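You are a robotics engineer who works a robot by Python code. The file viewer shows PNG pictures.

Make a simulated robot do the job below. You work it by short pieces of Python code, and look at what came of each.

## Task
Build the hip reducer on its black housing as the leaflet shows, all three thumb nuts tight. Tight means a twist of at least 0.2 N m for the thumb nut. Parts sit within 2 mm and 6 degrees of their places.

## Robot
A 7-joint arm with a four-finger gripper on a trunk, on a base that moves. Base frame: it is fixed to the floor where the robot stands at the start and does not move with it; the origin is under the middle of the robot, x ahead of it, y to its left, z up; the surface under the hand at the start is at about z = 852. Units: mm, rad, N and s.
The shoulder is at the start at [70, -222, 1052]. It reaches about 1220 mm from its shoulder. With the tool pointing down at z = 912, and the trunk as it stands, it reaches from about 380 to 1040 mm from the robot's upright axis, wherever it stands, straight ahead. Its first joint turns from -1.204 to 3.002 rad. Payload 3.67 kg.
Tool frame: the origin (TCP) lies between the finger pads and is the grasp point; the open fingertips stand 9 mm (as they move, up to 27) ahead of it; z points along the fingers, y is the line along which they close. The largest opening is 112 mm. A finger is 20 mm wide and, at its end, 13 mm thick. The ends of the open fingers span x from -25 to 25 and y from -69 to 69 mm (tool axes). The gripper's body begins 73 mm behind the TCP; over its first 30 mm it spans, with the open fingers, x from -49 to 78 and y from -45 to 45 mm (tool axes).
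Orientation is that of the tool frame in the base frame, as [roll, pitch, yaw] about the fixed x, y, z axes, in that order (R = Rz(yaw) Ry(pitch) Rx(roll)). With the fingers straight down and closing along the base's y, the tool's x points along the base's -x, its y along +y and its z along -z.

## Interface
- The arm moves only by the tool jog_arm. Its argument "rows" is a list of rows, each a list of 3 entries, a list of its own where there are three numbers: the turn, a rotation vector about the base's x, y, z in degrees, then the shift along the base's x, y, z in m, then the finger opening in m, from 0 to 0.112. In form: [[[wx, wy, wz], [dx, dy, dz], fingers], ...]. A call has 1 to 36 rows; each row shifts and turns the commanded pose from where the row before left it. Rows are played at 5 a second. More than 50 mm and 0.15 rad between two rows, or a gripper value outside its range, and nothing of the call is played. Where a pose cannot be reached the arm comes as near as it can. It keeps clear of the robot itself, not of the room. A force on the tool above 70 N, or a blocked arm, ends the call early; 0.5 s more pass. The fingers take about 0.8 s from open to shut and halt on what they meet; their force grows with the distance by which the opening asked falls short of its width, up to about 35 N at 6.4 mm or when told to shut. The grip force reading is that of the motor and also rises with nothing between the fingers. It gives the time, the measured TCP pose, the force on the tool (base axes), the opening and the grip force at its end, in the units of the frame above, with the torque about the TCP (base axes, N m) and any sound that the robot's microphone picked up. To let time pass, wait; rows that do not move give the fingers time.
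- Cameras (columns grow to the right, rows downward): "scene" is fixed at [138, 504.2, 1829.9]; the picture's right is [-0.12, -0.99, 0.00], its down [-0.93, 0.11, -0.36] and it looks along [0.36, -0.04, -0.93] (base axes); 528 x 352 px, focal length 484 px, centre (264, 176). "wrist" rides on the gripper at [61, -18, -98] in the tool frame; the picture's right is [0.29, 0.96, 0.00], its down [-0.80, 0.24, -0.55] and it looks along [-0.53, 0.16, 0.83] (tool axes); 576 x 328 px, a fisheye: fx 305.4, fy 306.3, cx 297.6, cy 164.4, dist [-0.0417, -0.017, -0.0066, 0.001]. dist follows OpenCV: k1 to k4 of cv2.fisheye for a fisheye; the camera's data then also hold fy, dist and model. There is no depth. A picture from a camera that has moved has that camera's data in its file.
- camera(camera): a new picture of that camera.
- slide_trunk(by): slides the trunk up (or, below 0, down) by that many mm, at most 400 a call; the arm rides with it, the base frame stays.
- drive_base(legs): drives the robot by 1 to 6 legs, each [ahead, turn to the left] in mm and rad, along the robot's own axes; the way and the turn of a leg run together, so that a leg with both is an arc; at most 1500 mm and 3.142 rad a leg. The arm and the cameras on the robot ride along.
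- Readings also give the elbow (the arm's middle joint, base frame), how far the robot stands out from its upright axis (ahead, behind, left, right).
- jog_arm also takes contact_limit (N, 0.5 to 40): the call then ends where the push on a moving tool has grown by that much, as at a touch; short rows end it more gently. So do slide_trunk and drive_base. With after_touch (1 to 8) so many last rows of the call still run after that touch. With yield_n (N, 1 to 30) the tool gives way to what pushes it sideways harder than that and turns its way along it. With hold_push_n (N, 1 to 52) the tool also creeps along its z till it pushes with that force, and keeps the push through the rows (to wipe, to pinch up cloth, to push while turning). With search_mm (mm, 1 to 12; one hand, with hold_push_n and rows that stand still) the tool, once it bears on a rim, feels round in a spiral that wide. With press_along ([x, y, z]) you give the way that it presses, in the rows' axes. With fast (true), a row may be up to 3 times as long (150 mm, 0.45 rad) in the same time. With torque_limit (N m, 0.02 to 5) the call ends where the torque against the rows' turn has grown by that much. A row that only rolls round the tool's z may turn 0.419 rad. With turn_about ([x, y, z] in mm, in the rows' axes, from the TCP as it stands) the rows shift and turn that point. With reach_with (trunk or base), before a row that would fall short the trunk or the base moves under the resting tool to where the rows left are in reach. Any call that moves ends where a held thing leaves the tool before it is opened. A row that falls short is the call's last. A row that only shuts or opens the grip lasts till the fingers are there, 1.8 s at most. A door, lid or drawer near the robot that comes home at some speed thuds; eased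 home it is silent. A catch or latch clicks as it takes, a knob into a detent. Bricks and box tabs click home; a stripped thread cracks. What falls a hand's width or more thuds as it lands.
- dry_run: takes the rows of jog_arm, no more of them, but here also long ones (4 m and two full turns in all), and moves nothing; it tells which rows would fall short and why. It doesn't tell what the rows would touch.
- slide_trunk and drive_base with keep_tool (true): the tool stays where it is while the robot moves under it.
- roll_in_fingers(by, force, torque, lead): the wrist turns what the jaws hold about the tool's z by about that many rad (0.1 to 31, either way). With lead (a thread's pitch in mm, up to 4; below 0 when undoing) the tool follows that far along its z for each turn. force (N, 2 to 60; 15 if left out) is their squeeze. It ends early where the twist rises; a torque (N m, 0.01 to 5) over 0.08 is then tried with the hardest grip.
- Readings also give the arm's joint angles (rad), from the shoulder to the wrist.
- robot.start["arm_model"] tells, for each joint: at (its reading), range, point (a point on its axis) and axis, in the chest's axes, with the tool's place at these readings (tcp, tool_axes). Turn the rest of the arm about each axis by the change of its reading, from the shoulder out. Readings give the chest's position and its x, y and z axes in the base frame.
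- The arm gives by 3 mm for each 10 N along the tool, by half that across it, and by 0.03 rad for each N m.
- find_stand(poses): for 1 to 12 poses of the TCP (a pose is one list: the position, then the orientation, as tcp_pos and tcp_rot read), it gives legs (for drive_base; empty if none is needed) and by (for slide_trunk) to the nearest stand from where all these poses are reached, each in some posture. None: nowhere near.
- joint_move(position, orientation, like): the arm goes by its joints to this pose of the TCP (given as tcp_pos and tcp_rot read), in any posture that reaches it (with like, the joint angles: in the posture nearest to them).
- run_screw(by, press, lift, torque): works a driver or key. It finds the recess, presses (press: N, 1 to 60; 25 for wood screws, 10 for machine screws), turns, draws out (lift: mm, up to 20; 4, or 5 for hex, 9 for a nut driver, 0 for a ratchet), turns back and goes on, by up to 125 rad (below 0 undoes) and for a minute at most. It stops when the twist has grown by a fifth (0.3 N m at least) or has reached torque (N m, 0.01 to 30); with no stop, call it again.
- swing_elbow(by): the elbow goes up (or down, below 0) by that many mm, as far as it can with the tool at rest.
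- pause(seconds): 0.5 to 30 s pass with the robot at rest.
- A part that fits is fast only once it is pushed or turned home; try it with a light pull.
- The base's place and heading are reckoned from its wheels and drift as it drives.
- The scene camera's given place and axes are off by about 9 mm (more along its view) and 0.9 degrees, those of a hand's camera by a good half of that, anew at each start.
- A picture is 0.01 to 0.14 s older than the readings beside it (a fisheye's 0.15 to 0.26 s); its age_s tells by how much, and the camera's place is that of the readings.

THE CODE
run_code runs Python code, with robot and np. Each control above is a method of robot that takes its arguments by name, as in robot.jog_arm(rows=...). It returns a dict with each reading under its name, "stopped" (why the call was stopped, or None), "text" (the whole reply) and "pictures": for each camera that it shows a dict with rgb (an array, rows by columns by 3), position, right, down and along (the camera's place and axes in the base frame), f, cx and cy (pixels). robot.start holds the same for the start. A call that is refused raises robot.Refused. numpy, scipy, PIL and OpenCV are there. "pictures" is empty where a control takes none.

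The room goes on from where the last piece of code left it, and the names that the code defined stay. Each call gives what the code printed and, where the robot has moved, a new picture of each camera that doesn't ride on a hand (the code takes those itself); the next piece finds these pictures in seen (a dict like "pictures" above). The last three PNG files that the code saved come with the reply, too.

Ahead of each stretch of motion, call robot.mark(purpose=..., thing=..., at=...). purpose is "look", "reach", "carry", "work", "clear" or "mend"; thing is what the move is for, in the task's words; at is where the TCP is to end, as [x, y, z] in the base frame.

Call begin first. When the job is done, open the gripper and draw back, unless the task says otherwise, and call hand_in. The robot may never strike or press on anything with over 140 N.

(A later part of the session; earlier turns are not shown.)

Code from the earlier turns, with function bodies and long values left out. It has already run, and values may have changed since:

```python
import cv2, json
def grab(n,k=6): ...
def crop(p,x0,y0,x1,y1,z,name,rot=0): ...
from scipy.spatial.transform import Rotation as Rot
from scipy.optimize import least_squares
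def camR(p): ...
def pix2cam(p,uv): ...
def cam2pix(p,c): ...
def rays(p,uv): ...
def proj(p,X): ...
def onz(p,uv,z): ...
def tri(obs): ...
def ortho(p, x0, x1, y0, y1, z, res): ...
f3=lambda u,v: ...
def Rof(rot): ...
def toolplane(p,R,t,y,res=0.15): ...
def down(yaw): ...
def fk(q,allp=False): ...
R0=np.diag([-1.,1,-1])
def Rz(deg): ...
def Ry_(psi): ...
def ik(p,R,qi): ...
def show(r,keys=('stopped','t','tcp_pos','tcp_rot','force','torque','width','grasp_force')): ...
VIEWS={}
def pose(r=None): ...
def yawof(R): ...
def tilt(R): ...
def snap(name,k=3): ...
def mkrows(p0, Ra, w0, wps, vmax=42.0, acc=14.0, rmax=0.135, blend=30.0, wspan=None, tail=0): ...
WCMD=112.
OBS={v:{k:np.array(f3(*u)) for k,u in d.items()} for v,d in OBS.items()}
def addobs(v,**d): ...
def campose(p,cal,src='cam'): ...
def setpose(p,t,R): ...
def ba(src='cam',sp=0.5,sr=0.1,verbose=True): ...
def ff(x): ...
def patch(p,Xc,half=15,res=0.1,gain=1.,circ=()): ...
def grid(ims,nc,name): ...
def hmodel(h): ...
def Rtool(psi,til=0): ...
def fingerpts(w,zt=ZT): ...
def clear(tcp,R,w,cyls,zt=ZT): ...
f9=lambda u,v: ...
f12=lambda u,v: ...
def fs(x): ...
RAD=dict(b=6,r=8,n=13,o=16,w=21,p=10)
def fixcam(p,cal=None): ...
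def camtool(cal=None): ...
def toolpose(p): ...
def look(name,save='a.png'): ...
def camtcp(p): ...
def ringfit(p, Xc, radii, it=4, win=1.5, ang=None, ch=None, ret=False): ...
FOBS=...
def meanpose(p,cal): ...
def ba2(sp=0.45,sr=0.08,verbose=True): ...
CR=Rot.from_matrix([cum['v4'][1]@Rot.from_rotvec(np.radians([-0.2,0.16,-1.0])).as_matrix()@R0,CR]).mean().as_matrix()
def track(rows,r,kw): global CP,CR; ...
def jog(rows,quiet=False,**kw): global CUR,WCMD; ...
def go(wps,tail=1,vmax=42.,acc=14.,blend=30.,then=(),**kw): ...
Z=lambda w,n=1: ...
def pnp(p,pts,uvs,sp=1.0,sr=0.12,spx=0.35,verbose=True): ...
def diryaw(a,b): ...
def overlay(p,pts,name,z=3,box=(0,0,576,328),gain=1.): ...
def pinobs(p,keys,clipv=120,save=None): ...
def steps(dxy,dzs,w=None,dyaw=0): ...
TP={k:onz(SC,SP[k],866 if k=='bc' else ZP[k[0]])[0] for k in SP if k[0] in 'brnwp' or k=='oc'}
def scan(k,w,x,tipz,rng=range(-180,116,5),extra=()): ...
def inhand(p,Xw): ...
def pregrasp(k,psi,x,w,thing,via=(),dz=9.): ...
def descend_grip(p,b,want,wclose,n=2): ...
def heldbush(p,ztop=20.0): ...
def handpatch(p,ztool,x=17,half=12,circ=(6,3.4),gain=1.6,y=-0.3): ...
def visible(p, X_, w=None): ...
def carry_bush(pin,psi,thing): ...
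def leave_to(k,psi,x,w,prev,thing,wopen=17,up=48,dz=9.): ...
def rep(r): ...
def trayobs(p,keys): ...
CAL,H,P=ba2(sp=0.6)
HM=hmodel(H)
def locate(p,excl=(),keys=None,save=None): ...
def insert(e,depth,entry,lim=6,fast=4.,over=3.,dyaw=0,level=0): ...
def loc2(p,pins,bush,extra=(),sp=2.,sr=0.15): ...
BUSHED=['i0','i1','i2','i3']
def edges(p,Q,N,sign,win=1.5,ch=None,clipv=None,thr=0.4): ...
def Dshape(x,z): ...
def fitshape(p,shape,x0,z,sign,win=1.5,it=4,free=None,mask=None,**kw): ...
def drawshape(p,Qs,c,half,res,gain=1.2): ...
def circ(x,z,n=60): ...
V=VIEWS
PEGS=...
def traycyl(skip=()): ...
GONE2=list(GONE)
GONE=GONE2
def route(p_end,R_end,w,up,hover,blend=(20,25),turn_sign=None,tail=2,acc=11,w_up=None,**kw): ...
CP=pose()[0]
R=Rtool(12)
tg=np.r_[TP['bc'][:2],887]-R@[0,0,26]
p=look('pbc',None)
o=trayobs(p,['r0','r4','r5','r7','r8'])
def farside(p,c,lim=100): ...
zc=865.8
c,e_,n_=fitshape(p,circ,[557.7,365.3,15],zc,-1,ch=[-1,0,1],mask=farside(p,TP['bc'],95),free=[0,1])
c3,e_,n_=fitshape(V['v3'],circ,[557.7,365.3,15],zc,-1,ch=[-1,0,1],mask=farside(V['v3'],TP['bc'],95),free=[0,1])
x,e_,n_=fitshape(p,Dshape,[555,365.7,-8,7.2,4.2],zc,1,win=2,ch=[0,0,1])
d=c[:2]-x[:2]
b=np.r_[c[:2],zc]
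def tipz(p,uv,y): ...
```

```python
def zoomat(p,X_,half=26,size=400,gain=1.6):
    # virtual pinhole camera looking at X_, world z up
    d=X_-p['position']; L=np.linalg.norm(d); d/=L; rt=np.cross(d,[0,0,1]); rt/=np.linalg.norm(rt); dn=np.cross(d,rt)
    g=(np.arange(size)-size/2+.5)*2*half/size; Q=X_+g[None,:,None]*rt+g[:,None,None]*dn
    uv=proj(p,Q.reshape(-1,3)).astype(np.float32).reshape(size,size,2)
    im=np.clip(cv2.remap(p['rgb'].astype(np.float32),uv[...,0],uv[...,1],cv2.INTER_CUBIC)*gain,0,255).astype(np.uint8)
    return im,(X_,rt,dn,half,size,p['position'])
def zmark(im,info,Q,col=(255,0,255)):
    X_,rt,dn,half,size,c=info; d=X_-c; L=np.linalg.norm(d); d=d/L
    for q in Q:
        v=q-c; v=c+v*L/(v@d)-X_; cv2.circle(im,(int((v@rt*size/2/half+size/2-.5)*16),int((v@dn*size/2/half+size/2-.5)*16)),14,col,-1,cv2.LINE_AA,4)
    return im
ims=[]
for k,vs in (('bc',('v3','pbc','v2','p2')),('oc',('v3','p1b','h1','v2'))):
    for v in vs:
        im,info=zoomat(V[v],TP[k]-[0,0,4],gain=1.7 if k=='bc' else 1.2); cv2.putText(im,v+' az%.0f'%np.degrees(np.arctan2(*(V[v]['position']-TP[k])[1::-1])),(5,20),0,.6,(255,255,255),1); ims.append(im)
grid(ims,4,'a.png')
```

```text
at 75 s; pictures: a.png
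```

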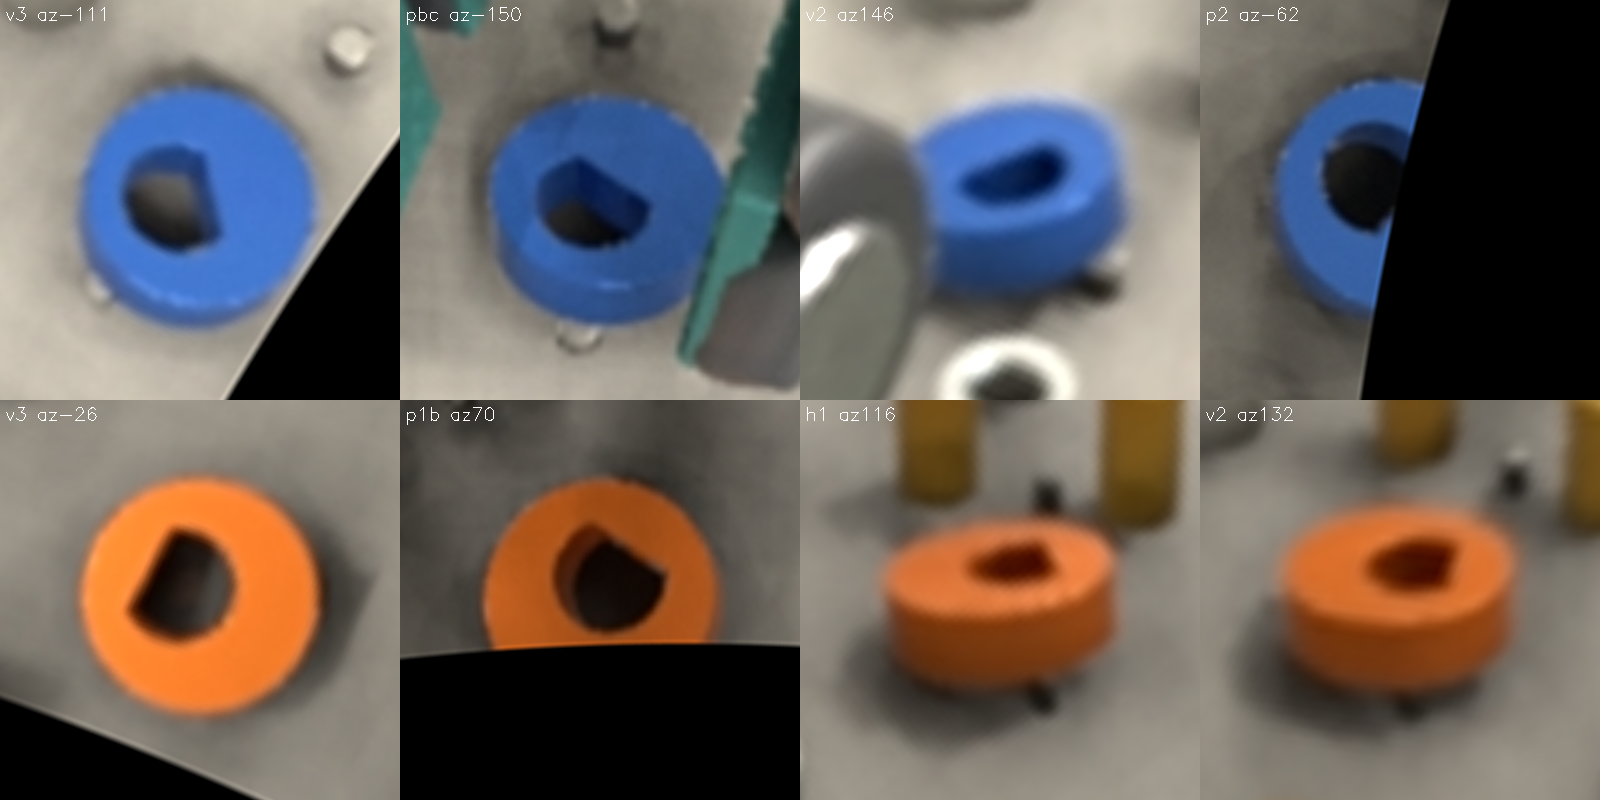

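```python
def imgof(p,ch,clipv=999):
    if isinstance(ch,str):
        a=p['rgb']+4.; s_=a.sum(2)
        return ({'blue':(a[...,2]-a[...,0])/s_,'orange':(a[...,0]-a[...,2])/s_}[ch]*300).astype(np.float32)
    return (np.minimum(p['rgb'],clipv)@np.array(ch,float)).astype(np.float32)
def imedges(p,img,Q,T,sign,win=3.,thr=0.25):
    u=proj(p,Q); t_=proj(p,Q+0.1*T)-u; t_/=np.linalg.norm(t_,axis=1)[:,None]; n=np.stack([-t_[:,1],t_[:,0]],1)   # outward for ccw curves seen from above
    d=np.arange(-win,win+.01,.2); S=(u[:,None,:]+n[:,None,:]*d[None,:,None]).astype(np.float32)
    val=cv2.remap(img,S[...,0],S[...,1],cv2.INTER_CUBIC,borderMode=cv2.BORDER_REPLICATE); g=np.gradient(cv2.GaussianBlur(val,(7,1),1.5),axis=1); g=np.abs(g) if sign==0 else g*sign
    out=np.full(len(Q),np.nan)
    for a in range(len(Q)):
        m=g[a].argmax()
        if 0<m<len(d)-1 and g[a,m]>thr and 2<u[a,1]<325 and 2<u[a,0]<573:
            w_=np.clip(g[a]-0.6*g[a,m],0,None); out[a]=(w_*d).sum()/w_.sum()
    return u+n*np.nan_to_num(out)[:,None],n,~np.isnan(out)
def unhid(p,Q,m=1.0):
    if p.get('model')!='fisheye': return np.ones(len(Q),bool)
    t,R=toolpose(p); tc,_=camtool(); q=(Q-t)@R; w=p['width']; zt=np.interp(w,[0,20,35,60,80,95,112],[27,27,26.6,24,20,15.5,9])
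    S=tc+np.linspace(0,1,140)[None,:,None]*(q-tc)[:,None,:]; ay=np.abs(S[...,1]); z=S[...,2]
    hid=(np.abs(S[...,0])<25+m)&(z<zt+m)&(z>zt-60)&(ay>w/2-m*.5)&(ay<w/2+np.where(z>zt-35,13,21)+m)
    return ~hid.any(1)&(proj(p,Q)[:,1]<np.where(proj(p,Q)[:,0]<235,222,272))
def poseR(x): return Rot.from_rotvec(np.radians([x[3],x[4],0])).as_matrix()@Rz(x[5])
def ring3(r_,z,n=48,c=(0,0)):
    A=np.linspace(0,2*np.pi,n,endpoint=False); return np.stack([c[0]+r_*np.cos(A),c[1]+r_*np.sin(A),np.full(n,float(z))],1),np.stack([-np.sin(A),np.cos(A),0*A],1)
def camcurves(x,p,ecc_sign,ch):
    # x: hole centre on top face, tilt, flat direction, ecc, hole r, flat, R, thickness
    R=poseR(x); c=x[:3]; e=x[6]*ecc_sign; cv=R.T@(p['position']-c); out=[]
    Qd,Nd=Dshape([0,0,0,x[7],x[8]],0); out.append((Qd@R.T+c,np.stack([-Nd[:,1],Nd[:,0],0*Nd[:,0]],1)@R.T,1,'lum',np.ones(len(Qd),bool)))
    for z,sg in ((-0.3,-1),(-x[10]+.3,1)):
        Q,T=ring3(x[9],z,c=(e,0)); N=np.stack([T[:,1],-T[:,0],0*T[:,0]],1); vis=((cv-Q)*N).sum(1)*sg>0
        out.append((Q@R.T+c,T@R.T,-1,ch,vis))
    return out
def fit3d(views,curves,x0,sig,lum=(1/3,1/3,1/3),it=6,shift=0.6,wins=(4,3,2.5,2,1.6,1.6),masks={},show=None,half=26,gain=1.4):
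    x=np.array(x0,float); x0=x.copy(); sig=np.array(sig,float); sh=np.zeros((len(views),2)); fr=np.where(sig>0)[0]
    for i in range(it):
        D=[]
        for j,p in enumerate(views):
            q=dict(p); q['cx']=p['cx']+sh[j,0]; q['cy']=p['cy']+sh[j,1]
            for k,(Q,T,sg,ch,vis) in enumerate(curves(x,p)):
                E,n,ok=imedges(q,imgof(p,lum if isinstance(ch,str) and ch=='lum' else ch),Q,T,sg,wins[min(i,len(wins)-1)]); ok&=vis&unhid(p,Q); D.append((j,k,E,n,ok))
        def f(y):
            xx=x.copy(); xx[fr]=y[:len(fr)]; s_=y[len(fr):].reshape(-1,2); Cs=[curves(xx,p) for p in views]
            return np.r_[np.concatenate([((proj(views[j],Cs[j][k][0])+s_[j]-E)*n).sum(1)[ok]/0.3 for j,k,E,n,ok in D]),(xx[fr]-x0[fr])/sig[fr],s_.ravel()/shift*2]
        r_=least_squares(f,np.r_[x[fr],sh.ravel()],loss='soft_l1',f_scale=1.); x[fr]=r_.x[:len(fr)]; sh=r_.x[len(fr):].reshape(-1,2)
    print('fit',x,'med',round(float(np.median(np.abs(r_.fun))*.3),2),'n',len(r_.fun),'shift',sh.ravel())
    if show:
        ims=[]
        for j,p in enumerate(views):
            q=dict(p); q['cx']=p['cx']+sh[j,0]; q['cy']=p['cy']+sh[j,1]; im,info=zoomat(q,x[:3],half,size=400 if len(views)>2 else 700,gain=gain)
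            for (Q,T,sg,ch,vis),(jj,k,E,n,ok) in zip(curves(x,p),[d for d in D if d[0]==j]): zmark(im,info,Q[ok]); zmark(im,info,Q[vis&~ok],(0,255,255))
            ims.append(im)
        grid(ims,min(4,len(ims)),show)
    return x
xb=fit3d([V[v] for v in ('v3','pbc','v2','p2')],lambda x,p:camcurves(x,p,1,'blue'),[554.6,364.6,869,-2,10,-8,3,7.2,4.2,15,10],[3,3,3,10,10,5,.5,.2,.2,.2,.3],lum=(0,0,1),show='a.png')
xo=fit3d([V[v] for v in ('v3','p1b','h1','v2')],lambda x,p:camcurves(x,p,-1,'orange'),[508.7,330.9,868.5,5,8,-143,3,7.2,4.2,15,10],[3,3,3,10,10,5,.5,.2,.2,.2,.3],lum=(1,0,0),show='b.png',gain=1.1)
```

```text
fit [554.78 364.86 868.51  -2.74  12.65  -7.57   3.13   7.06   4.27  14.62   9.68] med 0.15 n 351 shift [-0.16  0.17 -0.57 -0.35  0.4   0.19 -0.2   0.09]
fit [ 509.03  330.73  867.7     5.95   12.71 -144.48    3.47    7.1     4.01   15.19    9.53] med 0.17 n 408 shift [ 0.07  0.08  0.02 -0.12  0.13 -0.38 -0.08  0.07]
at 75 s; pictures: a.png, b.png
```

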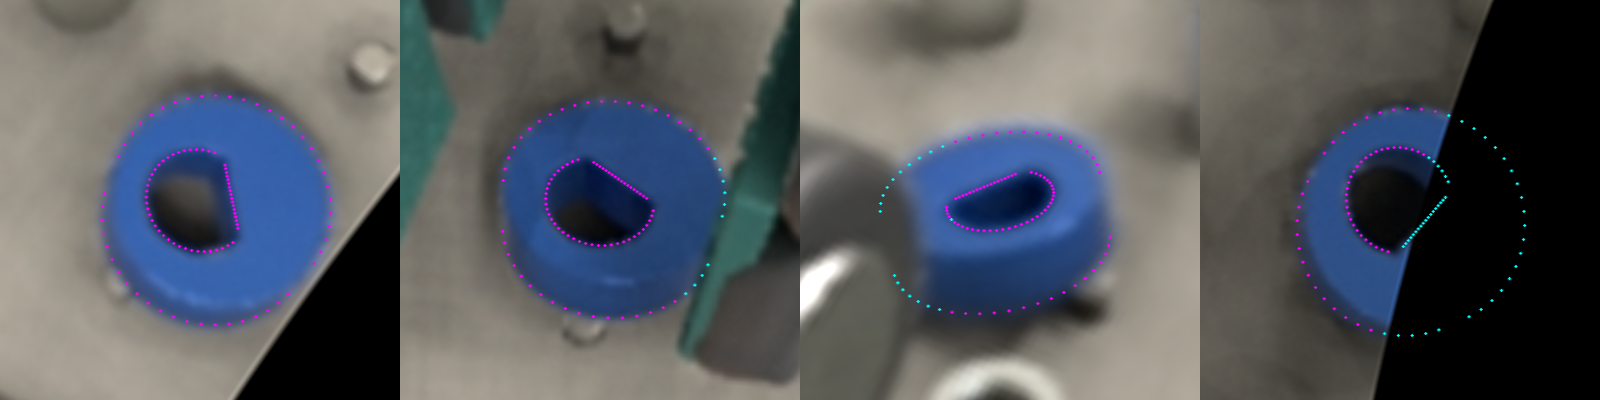

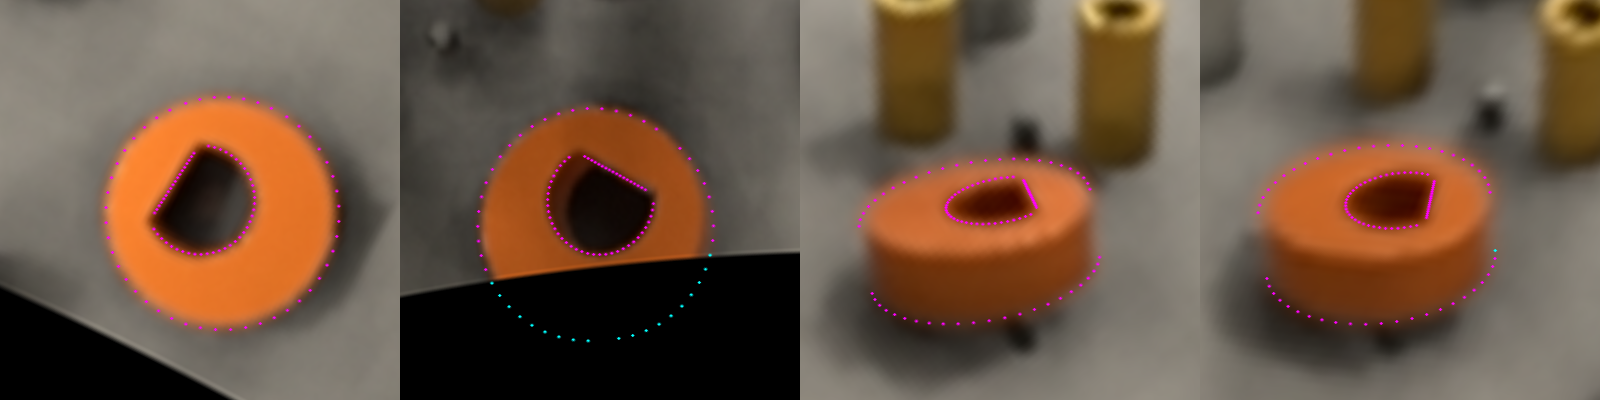

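```python
def tiltR(x): return Rot.from_rotvec(np.radians([x[3],x[4],0])).as_matrix()
Rg=tiltR(xb)@Rtool(12); cc=xb[:3]+poseR(xb)@[3.0,0,0]
t,R=toolpose(p); off=CP-t; print(off)
tg=cc-Rg@[0,0,22.0]+0.5*off; CP=CP-0.0
print(tg,clear(tg-0.5*off,Rg,34,traycyl(GONE+['bc']),26.8),(fingerpts(34,26.8)@Rg.T+tg)[:,2].min())
CP=t+0.5*off; tg=cc-Rg@[0,0,22.0]
robot.mark(purpose='reach',thing='blue cam',at=tg.tolist())
r=go([(tg-Rg@[0,0,17],Rg,None),(tg,Rg,None)],acc=8,blend=6,tail=2)
p=look('pbc2','a.png')
x2=fit3d([p],lambda x,p:camcurves(x,p,1,'blue'),xb,[2,2,.01,.01,.01,.01,0,0,0,0,0],lum=(0,0,1),show='b.png',shift=.01); print(inhand(p,x2[:3]+poseR(x2)@[3,0,0]))
```

```text
[-0.3  -0.58  1.05]
[562.35 365.2  889.84] (np.float64(3.3), 'r1') 858.0974758834595
t=76.7 p=[561.6 364.4 889.1] yaw=12.01 tilt=[-12.47  -2.56] F=[-0.2, 0.2, 0.1] T=[0.01, -0.02, 0.04] w=33.3 g=0.0 q7=-1.461 {'mean force': [0.04, 0.38, 0.14]}
   rows 9 read-cmd [-0.9  -1.09 -0.22]
fit [554.54 363.54 868.51  -2.74  12.65  -7.57   3.13   7.06   4.27  14.62   9.68] med 0.2 n 102 shift [-0.  0.]
[-0.09 -0.58 21.18]
at 77 s; pictures: scene, a.png, b.png
```

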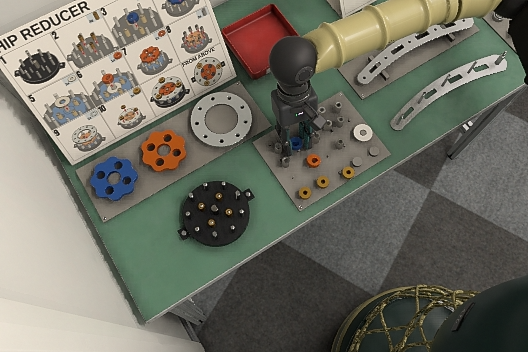

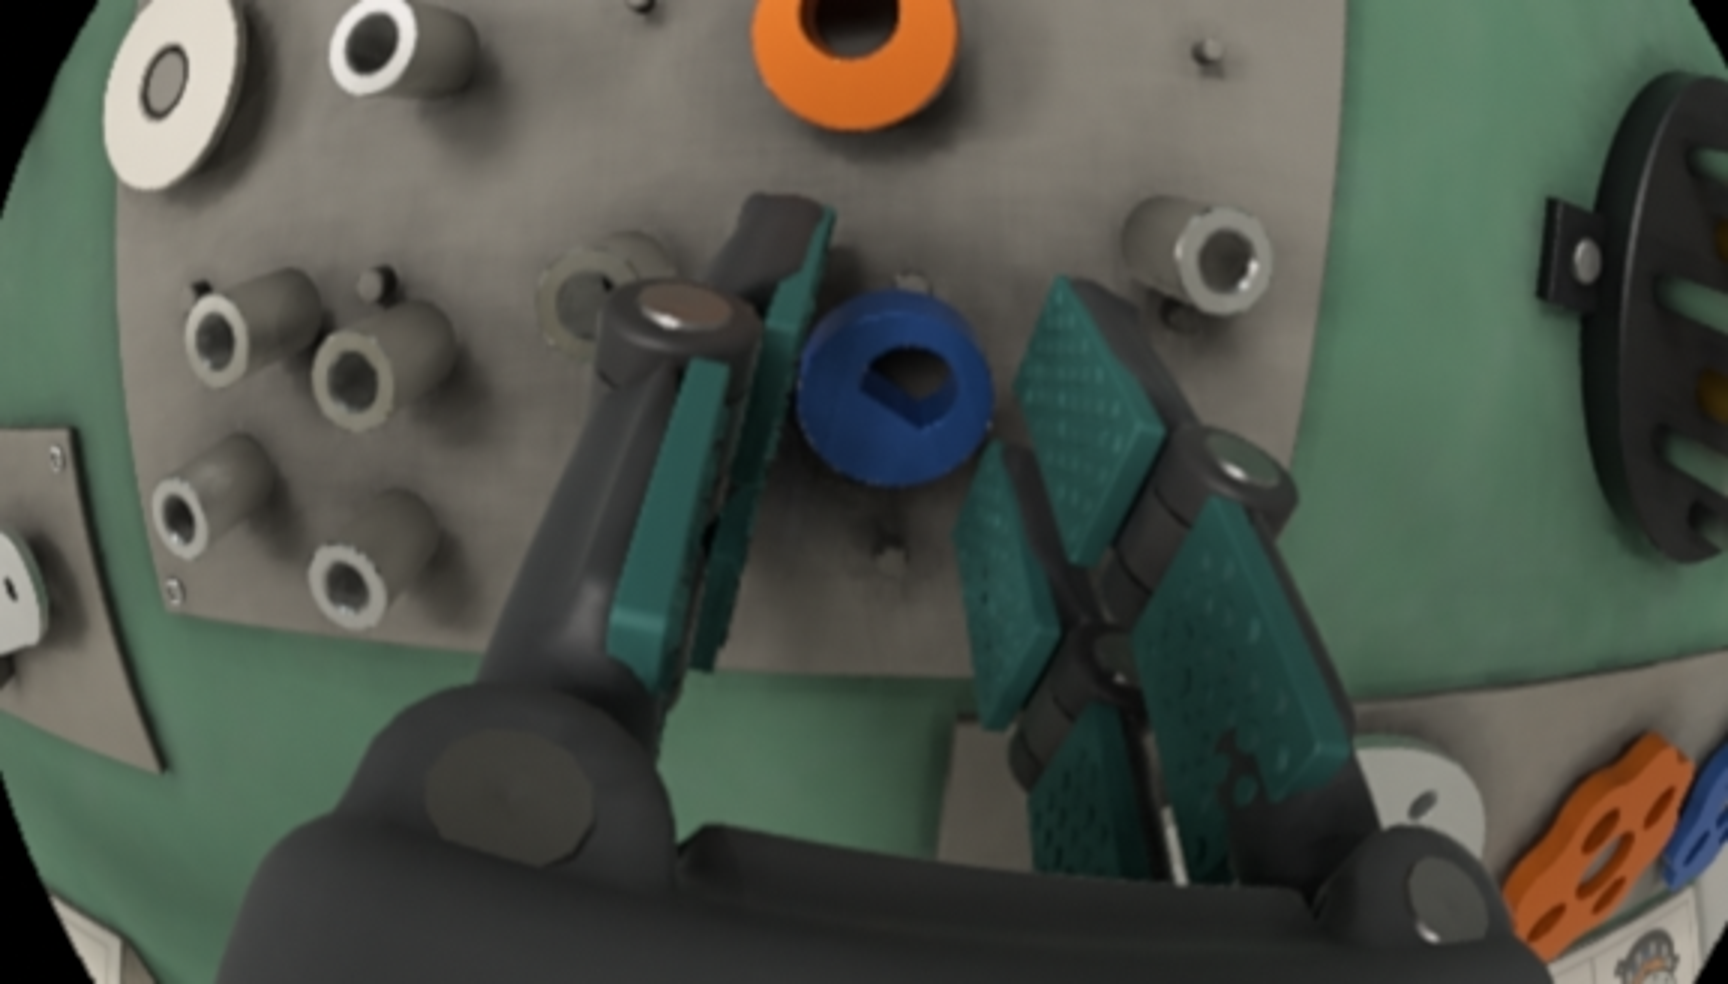

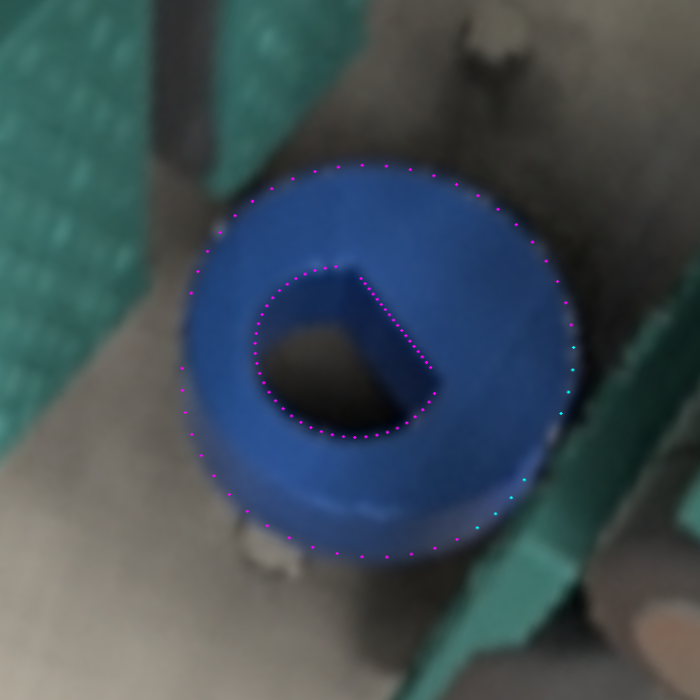

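```python
r=jog(Z(24,2))
p=look('gbc',None)
def handview(p):
    q=dict(p); tc,Rc=camtool(); setpose(q,R0@tc,R0@Rc); return q   # frame: tool turned so that z is up
def fitheld(p,sign,ch,lum,x0,sig=(1,1,1.0,4,4,6,0,0,0,0,0),show='b.png',gain=1.4):
    x=fit3d([handview(p)],lambda x,p:camcurves(x,p,sign,ch),x0,sig,lum=lum,show=show,shift=.01,gain=gain)
    print('  centre',R0@(x[:3]+poseR(x)@[sign*3,0,0]),'hole top',R0@x[:3],'hole bottom',R0@(x[:3]+poseR(x)@[0,0,-10])); return x
xh=fitheld(p,1,'blue',(0,0,1),np.r_[-2.8,1,-21.2,0,0,-19.6,3.1,7.1,4.25,14.7,9.7])
```

```text
t=77.5 p=[561.4 364.3 888.9] yaw=12.01 tilt=[-12.48  -2.5 ] F=[-0.1, -0.2, 0.4] T=[0.04, 0.06, -0.04] w=28.4 g=19.1 q7=-1.461 {'mean force': [-0.36, -0.09, 0.22]}
   rows 2 read-cmd [-0.97 -1.03 -0.39]
fit [ -3.38   0.69 -19.57  -2.11  -0.35 -22.52   3.1    7.1    4.25  14.7    9.7 ] med 0.16 n 92 shift [-0. -0.]
  centre [ 0.61 -0.46 19.51] hole top [ 3.38  0.69 19.57] hole bottom [ 3.32  0.32 29.56]
at 78 s; pictures: scene, b.png
```

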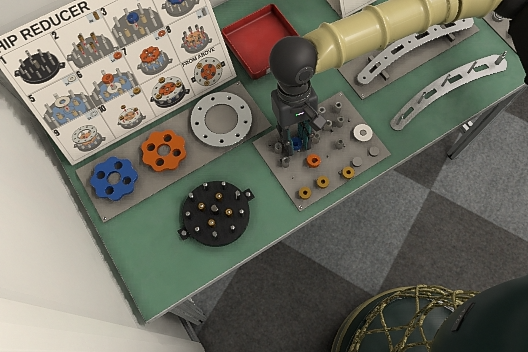

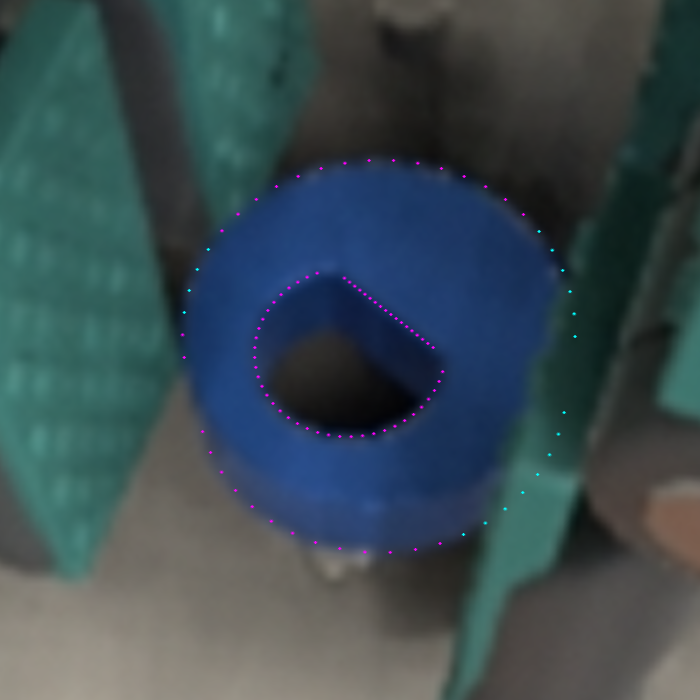

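```python
GONE.append('bc')
SH=np.array([H[0],H[1],894.9]); HBc=np.array([2.77,0.9,30.8])
R=Rtool(-66+22.0); tg=SH+[0,0,6]-R@HBc
robot.mark(purpose='carry',thing='blue cam',at=(tg-[0,0,16]).tolist())
Rg_=CR.copy()
r=go([(CP-Rg_@[0,0,32],Rg_,None),(CP+[-10,40,62],Rtool(0),None),(tg+[0,0,22],R,None),(tg,R,None)],acc=11,blend=[10,30,10],tail=2)
p=look('hbc',None)
def loc3(p,excl=(),pins=None,bush=None):
    pins=[k for k in HM if k[0]=='o' and k not in excl and k not in('o0','o3','o6') and visible(p,HM[k])] if pins is None else pins
    bush=[k for k in BUSHED if k not in excl and visible(p,HM[k]) and proj(p,HM[k])[0][1]>14] if bush is None else bush
    print(pins,bush); return loc2(p,pins,bush)
overlay(p,HM,'a.png')
xh=fitheld(p,1,'blue',(0,0,1),np.r_[-2.8,1,-20.8,0,0,-22,3.1,7.1,4.25,14.7,9.7],sig=(1,1,.3,3,3,6,0,0,0,0,0))
```

```text
t=80.6 p=[427.2 552.3 932. ] yaw=-44.09 tilt=[-0.27  0.21] F=[-0.2, 0.6, -0.1] T=[-0.01, 0.03, 0.02] w=28.4 g=19.5 q7=-0.236 {'mean force': [0.41, 0.44, -0.63]}
   rows 15 read-cmd [-0.81 -0.03  0.3 ]
fit [ -3.3    0.57 -19.69   0.3    3.47 -23.31   3.1    7.1    4.25  14.7    9.7 ] med 0.14 n 94 shift [0. 0.]
  centre [ 0.55 -0.61 19.86] hole top [ 3.3   0.57 19.69] hole bottom [ 3.91  0.62 29.67]
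at 81 s; pictures: scene, a.png, b.png
```

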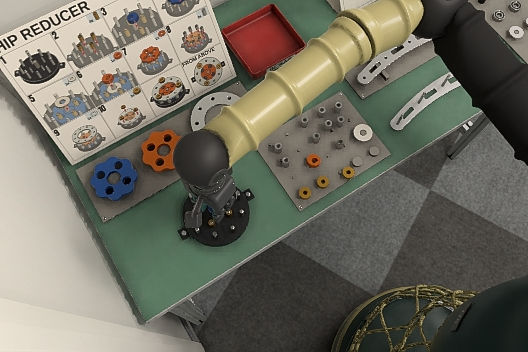

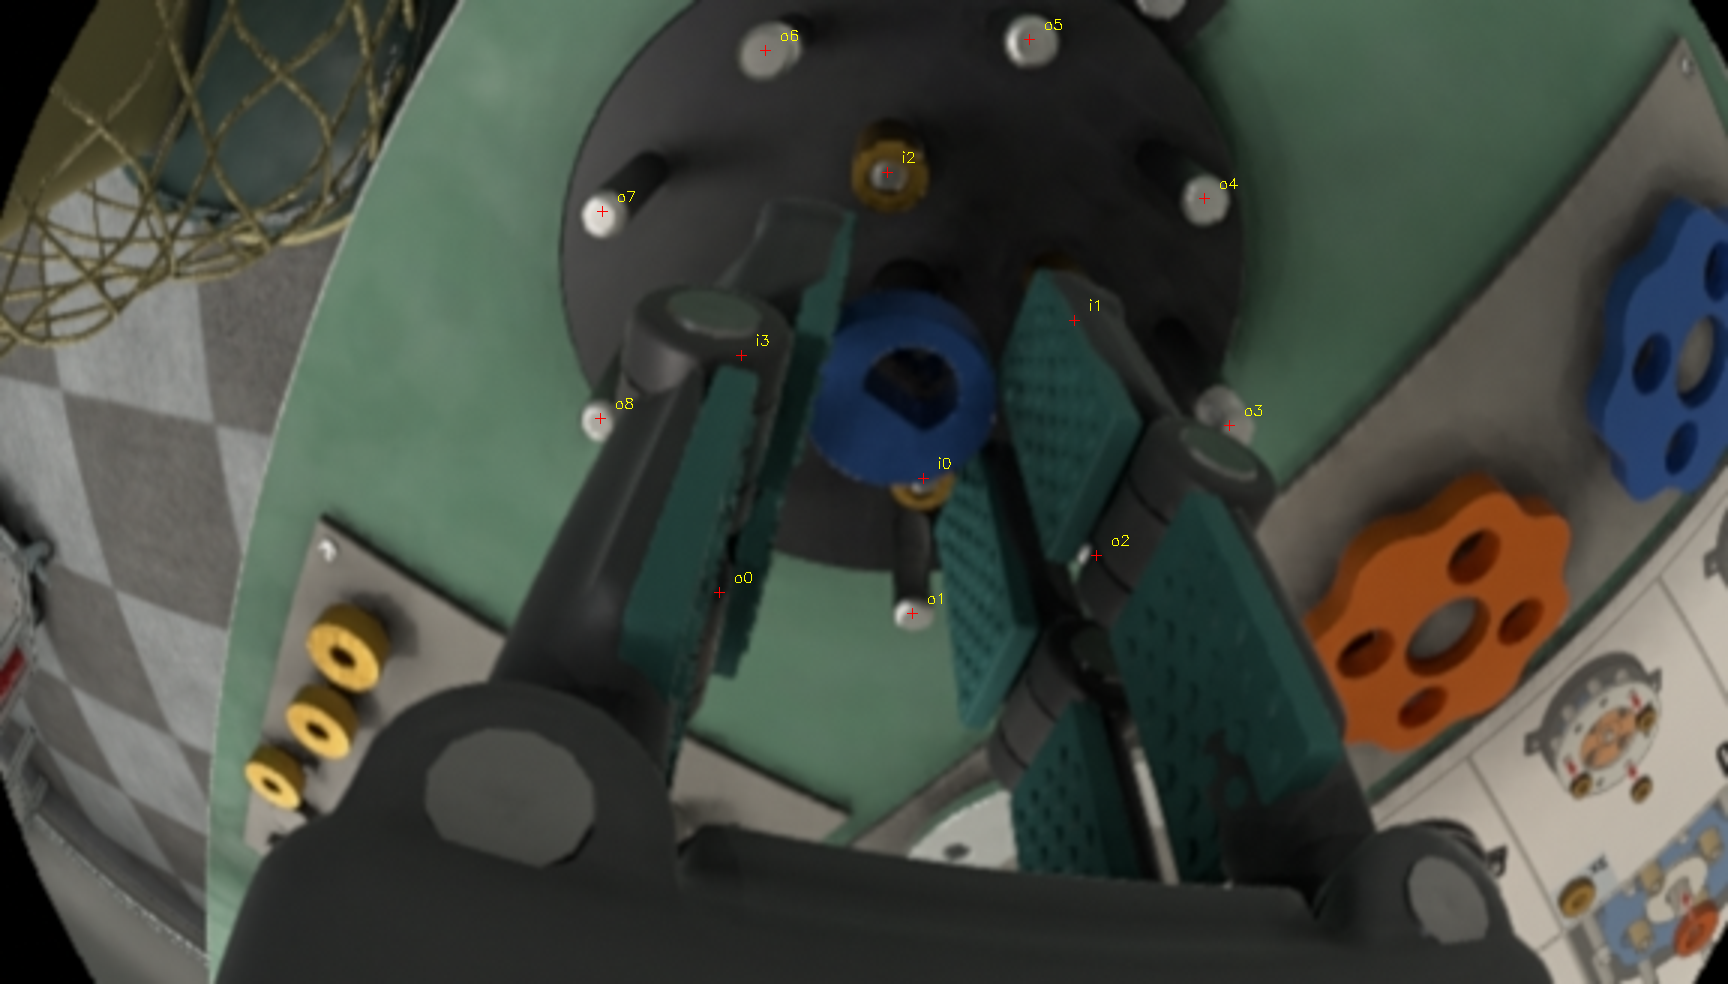

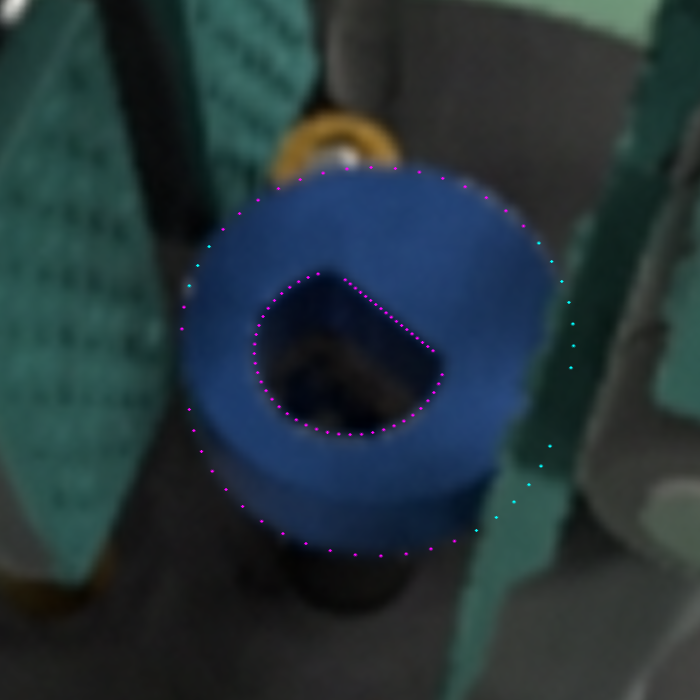

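```python
t,R=loc2(p,['o4','o5','o7','o1'],['i2']); HBc=np.array([2.8,0.8,30.7]); e=t+R@HBc-SH; print(e,t,CP,yawof(R),tilt(R))
print('read',pose()[0])
```

```text
o4 [0.41 0.14] (array([4.02]), 0.08, 60);   o5 [0.32 0.07] (array([3.97]), 0.05, 60);   o7 [ 0.62 -0.3 ] (array([3.89]), 0.15, 60);   o1 [ 0.8  -0.29] (array([3.95]), 0.13, 60);
pnp [-0.35 -0.05 -0.49  0.04  0.01 -0.06] res [0.1, 0.2, 0.0, 0.2, -0.1, -0.3, 0.3, -0.0, -0.4, -0.2]
   o4 [-0.12  0.02] (array([4.01]), 0.07, 60);   o5 [-0.11  0.04] (array([3.96]), 0.05, 60);   o7 [ 0.14 -0.07] (array([3.87]), 0.16, 60);   o1 [-0.05 -0.17] (array([3.93]), 0.14, 60);
pnp [-0.35 -0.05 -0.5   0.04  0.01 -0.06] res [0.1, 0.2, 0.0, 0.2, -0.1, -0.3, 0.3, -0.0, -0.4, -0.2]
[-1.21  0.47  5.26] [427.01 552.74 930.85] [427.89 552.33 931.74] -44.17280613092112 [-0.24  0.2 ]
read [427.2 552.3 932. ]
at 81 s; pictures: none, as the robot has not moved
```

```python
CP=t.copy()
r=jog(steps(-e[:2]*0.8,[1,1.5,1.5,1.5,1.5,1.5,2,2,1.5],dyaw=0.9)+Z(WCMD,1),contact_limit=5)
p=look('hbc2',None); t,R=loc2(p,['o4','o5','o7','o1'],['i2']); e=t+R@HBc-SH; print(e,t,CP,yawof(R),tilt(R))
overlay(p,HM,'a.png',box=(170,0,440,220),z=4,gain=1.3)
```

```text
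t=82.5 p=[426.2 554.2 925. ] yaw=-43.01 tilt=[-0.19  0.22] F=[-0.6, 0.2, -0.1] T=[0.0, 0.03, -0.01] w=28.4 g=18.9 q7=-0.255 {'stopped': 'stopped in row 7: the force on the tool changed by as much as was asked'}
   (resync) [-1.78  1.84  8.15] [0.18 0.13 0.11]
   rows 10 read-cmd [-1.78  1.84  8.15]
   o4 [-0.66  0.49] (array([3.99]), 0.08, 60);   o5 [-0.45  0.56] (array([3.92]), 0.05, 60);   o7 [-0.31  0.51] (array([3.76]), 0.12, 60);   o1 [-0.29  0.36] (array([3.57]), 0.09, 60);
pnp [ 0.44 -0.64  0.08  0.06  0.03 -0.03] res [0.2, 0.4, -0.1, 0.1, -0.0, -0.1, 0.3, -0.2, -0.5, -0.2]
   o4 [-0.23 -0.03] (array([3.99]), 0.08, 60);   o5 [-0.05  0.05] (array([3.92]), 0.05, 60);   o7 [ 0.05 -0.01] (array([3.77]), 0.13, 60);   o1 [ 0.05 -0.19] (array([3.57]), 0.09, 60);
pnp [ 0.45 -0.65  0.08  0.06  0.03 -0.03] res [0.2, 0.4, -0.1, 0.1, -0.0, -0.1, 0.3, -0.2, -0.4, -0.2]
[-0.23  0.37 -0.4 ] [428.04 552.65 925.19] [426.2 554.2 925. ] -43.07542583962928 [-0.22  0.23]
at 83 s; pictures: scene, a.png
```

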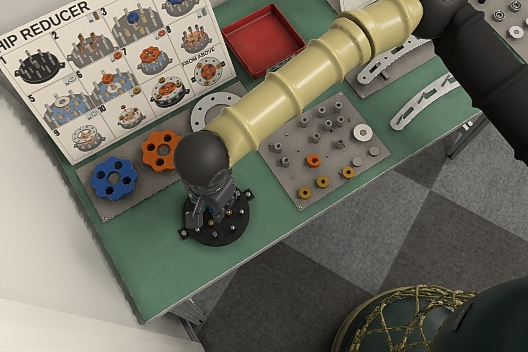

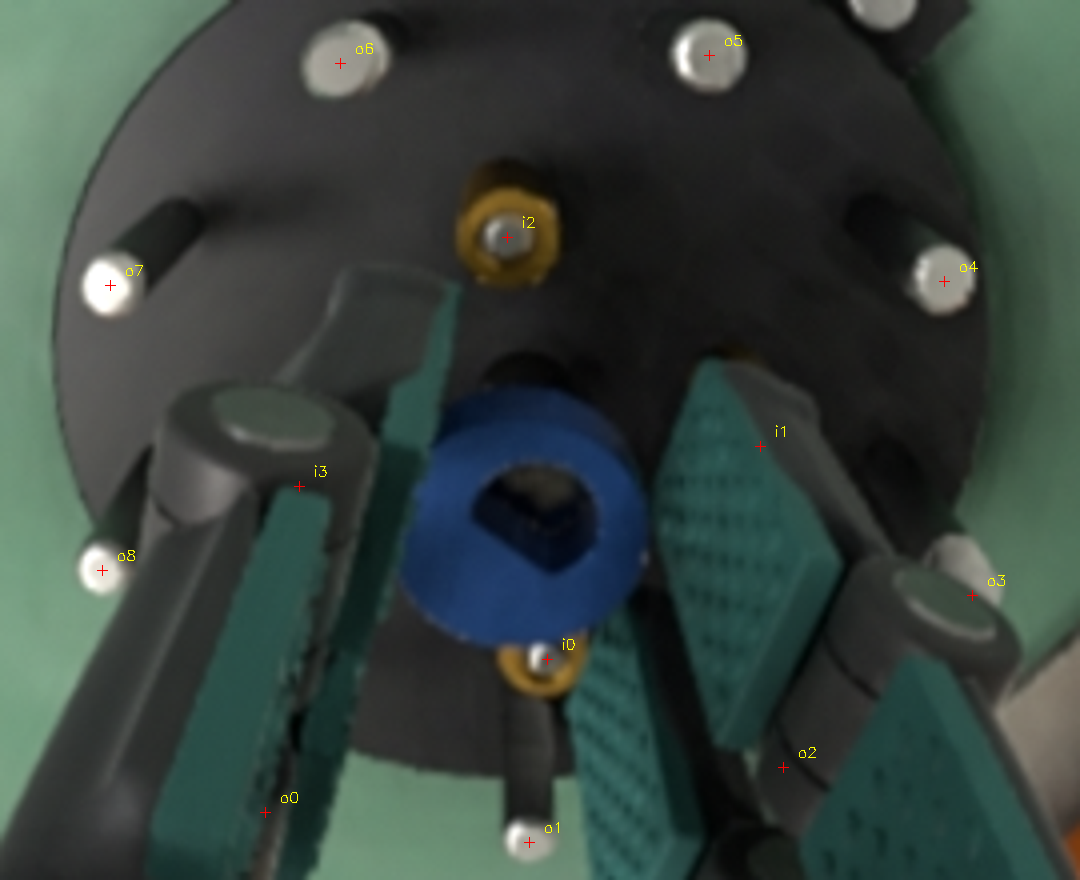

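```python
p=VIEWS['hbc2']; q=grab('wrist',10); p['rgb']=q['rgb']
im,info=zoomat(p,SH+[0,0,3],16,800,4.0); im2=im.copy()
zmark(im2,info,Dshape([SH[0],SH[1],-66,7,4],894.9)[0],(0,255,0)); zmark(im2,info,Dshape([SH[0],SH[1],-66,7,4],866.5)[0],(255,255,0))
hb=t+R@HBc; zmark(im2,info,Dshape([hb[0],hb[1],-66,7.2,4.2],hb[2]+9.8)[0])
grid([im,im2],2,'a.png')
```

```text
at 83 s; pictures: a.png
```

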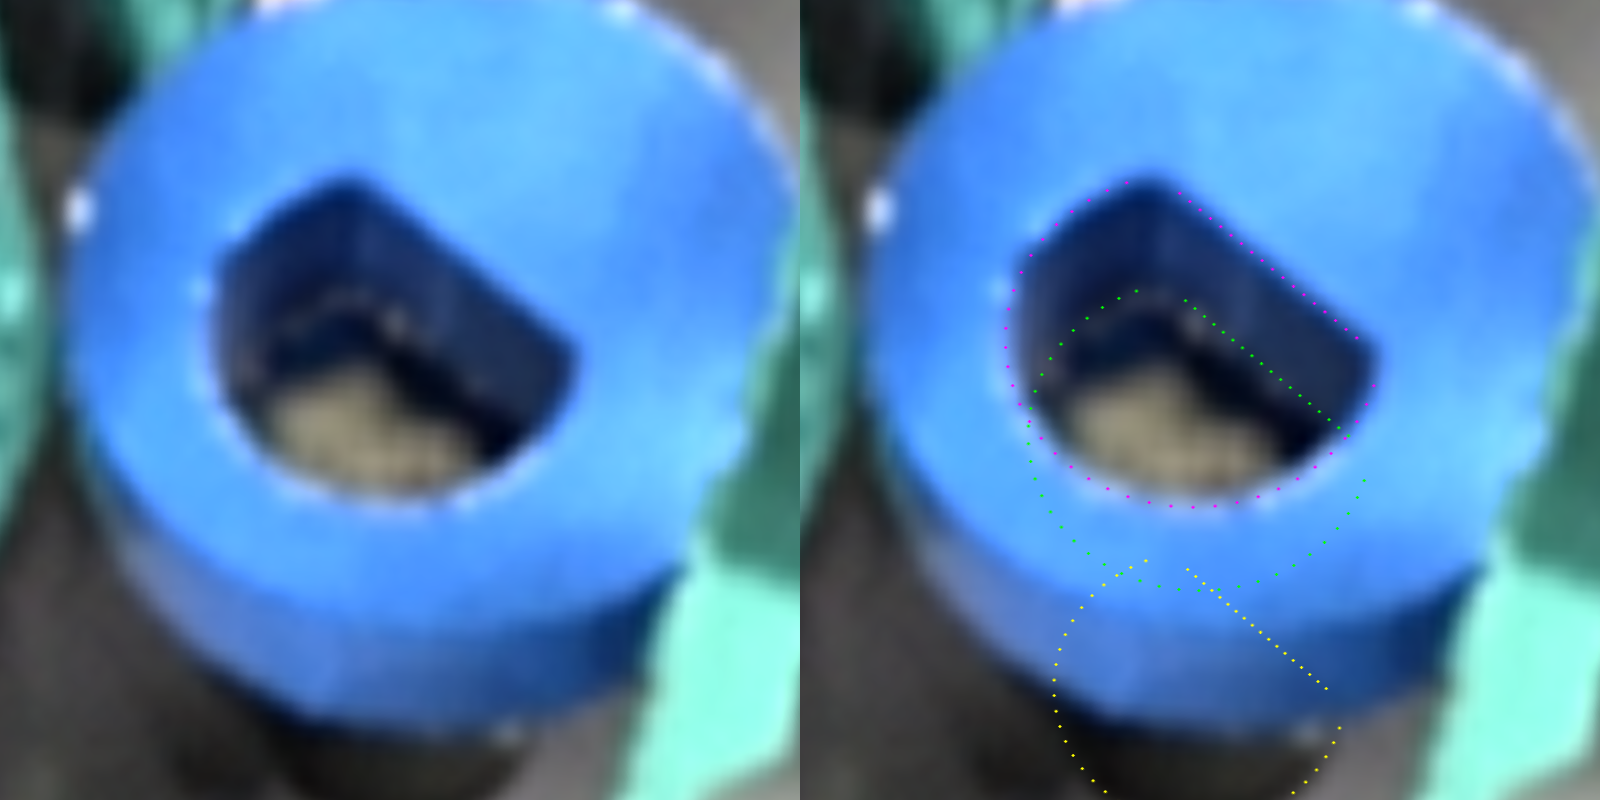

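```python
def track(rows,r,kw):
    global CP,CR
    p,R=pose(r); CP0=CP.copy()
    for row in rows: CP=CP+np.array(row[1])*1000; CR=Rot.from_rotvec(np.radians(row[0])).as_matrix()@CR
    e=p-CP; er=Rot.from_matrix(R@CR.T).as_rotvec()
    if r['stopped'] or any(k in kw for k in('hold_push_n','yield_n')):
        CP[2]=p[2]; CP[:2]+=(0.5 if np.abs(e[:2]).max()<3.5 else 1)*e[:2]
        if np.linalg.norm(er)>0.01: CR=R
    elif np.abs(e).max()>4 or np.linalg.norm(er)>0.02:
        CP=p.copy(); print('   (resync)',e,np.degrees(er))
        if np.linalg.norm(er)>0.01: CR=R
    else: CP=CP+0.15*e; CR=Rot.from_rotvec(0.2*er).as_matrix()@CR
    return e
CP=t.copy()
robot.mark(purpose='work',thing='blue cam onto the shaft',at=(t-[0,0,9]).tolist())
r=jog(Z(WCMD,3),hold_push_n=5,search_mm=2); print(r['text'])
p=look('hbc3',None); t,R=loc2(p,['o4','o5','o7','o1'],['i2']); e=t+R@HBc-SH; print(e,t,CP,yawof(R),tilt(R))
overlay(p,HM,'a.png',box=(170,0,440,220),z=4,gain=1.3)
```

```text
t=100.3 p=[427.7 553.5 918.3] yaw=-40.77 tilt=[ 1.02 -0.83] F=[2.9, 0.3, 5.1] T=[0.01, -0.04, 0.02] w=28.1 g=18.4 q7=-0.291 {'mean force': [-0.85, 0.18, 3.73], 'the tool went since the first touch': [-0.6, -0.1, -0.2]}
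   rows 3 read-cmd [-0.34  0.85 -6.89]
t: 100.3
tcp_pos: [427.7, 553.5, 918.3]
tcp_rot: [3.141, 0.023, 2.43]
force: [2.9, 0.3, 5.1]
mean force: [-0.85, 0.18, 3.73]
torque: [0.01, -0.04, 0.02]
width: 28.1
grasp_force: 18.4
joint angles: [1.799, 0.323, 1.461, 1.719, 1.775, 1.525, -0.291]
elbow: [651.9, 132.3, 1165.7]
joints allow a turn about the tool's z of: [3.84, -2.618]
the tool went since the first touch: [-0.6, -0.1, -0.2]
trunk travel left (down, up): [-500.0, 340.0]
robot x, y, heading: [-1.8, -0.9, 0.761]
stands out: [740.0, 280.0, 300.0, 426.0]
chest position: [0.5, -0.3, 1052.0]
chest axes: [[0.7238, 0.69, 0.0], [-0.69, 0.7238, 0.0004], [0.0003, -0.0003, 1.0]]
   o4 [0.44 1.14] (array([4.04]), 0.08, 60);   o5 [-0.01  1.02] (array([3.9]), 0.05, 60);   o7 [0.36 0.35] (array([4.]), 0.15, 60);   o1 [ 1.22 -0.1 ] (array([3.89]), 0.13, 60);
pnp [ 0.13 -0.92 -1.08  0.05  0.08 -0.03] res [0.0, 0.2, 0.1, 0.6, -0.3, -0.2, 0.8, -0.2, -0.4, -0.3]
   o4 [-0.12  0.01] (array([4.]), 0.08, 60);   o5 [-0.24  0.05] (array([3.87]), 0.05, 60);   o7 [0.15 0.05] (array([3.96]), 0.15, 60);   o1 [-0.02 -0.46] (array([3.84]), 0.13, 60);
pnp [ 0.13 -0.92 -1.08  0.05  0.08 -0.03] res [0.0, 0.2, 0.1, 0.6, -0.3, -0.2, 0.8, -0.2, -0.4, -0.3]
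[-0.39 -0.61 -8.88] [427.36 552.29 916.77] [427.87 553.08 918.3 ] -40.78663318807009 [ 0.92 -0.81]
at 100 s; pictures: scene, a.png
```

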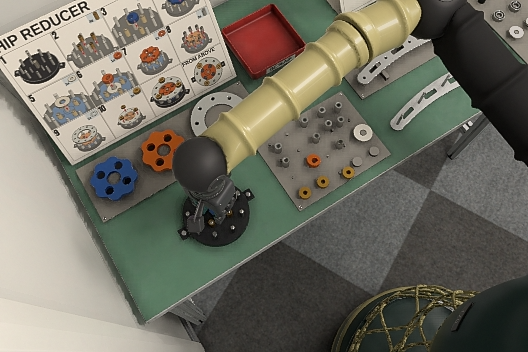

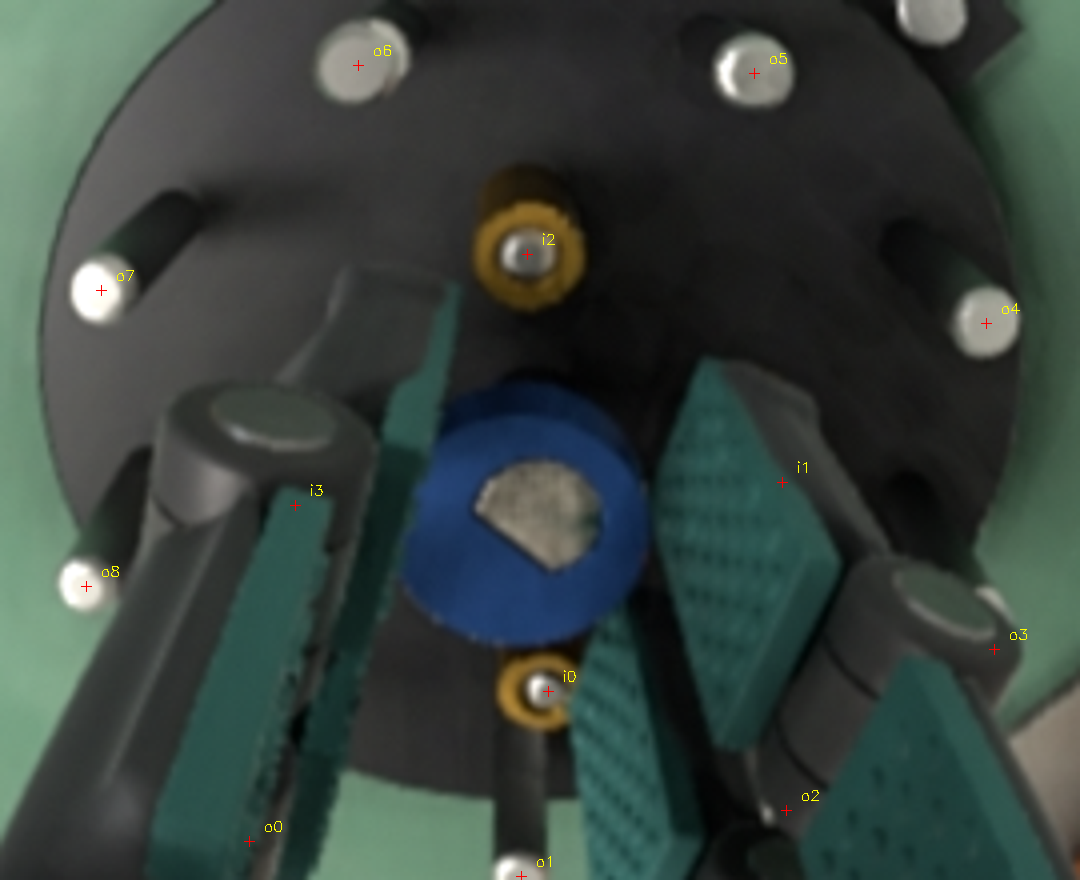

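```python
CP=t.copy(); CR=R.copy()
robot.mark(purpose='clear',thing='blue cam',at=(t+[0,0,3]).tolist())
r=jog([[[0,0,0],[0,0,0.0015],WCMD/1000],[[0,0,0],[0,0,0.001],0.035]]+Z(35,3))
p=look('hbc4',None); t,R=loc2(p,['o4','o5','o7','o1'],['i2'])
overlay(p,HM,'a.png',box=(170,0,440,220),z=4,gain=1.3)
```

```text
t=101.4 p=[426.5 553.4 916.7] yaw=-42.09 tilt=[ 0.54 -0.77] F=[0.6, -1.6, 2.9] T=[0.01, -0.02, -0.04] w=35.3 g=0.2 q7=-0.271 {'mean force': [0.07, -1.07, 3.06]}
   (resync) [-0.86  1.11 -2.57] [ 0.06  0.36 -1.31]
   rows 5 read-cmd [-0.86  1.11 -2.57]
   o4 [0.55 1.25] (array([3.89]), 0.06, 60);   o5 [0.57 1.17] (array([3.94]), 0.07, 60);   o7 [0.69 0.71] (array([4.02]), 0.13, 60);   o1 [1.24 0.3 ] (array([3.78]), 0.08, 60);
pnp [-0.4  -1.17 -0.67  0.06  0.05 -0.  ] res [0.1, 0.6, -0.0, 0.2, -0.1, -0.1, 0.7, -0.2, -0.4, -0.5]
   o4 [-0.29  0.04] (array([3.87]), 0.05, 60);   o5 [-0.08  0.05] (array([3.92]), 0.07, 60);   o7 [0.08 0.02] (array([3.99]), 0.13, 60);   o1 [-0.04 -0.39] (array([3.75]), 0.07, 60);
pnp [-0.4  -1.16 -0.67  0.06  0.05 -0.  ] res [0.1, 0.6, -0.0, 0.2, -0.1, -0.1, 0.7, -0.2, -0.4, -0.5]
at 101 s; pictures: scene, a.png
```

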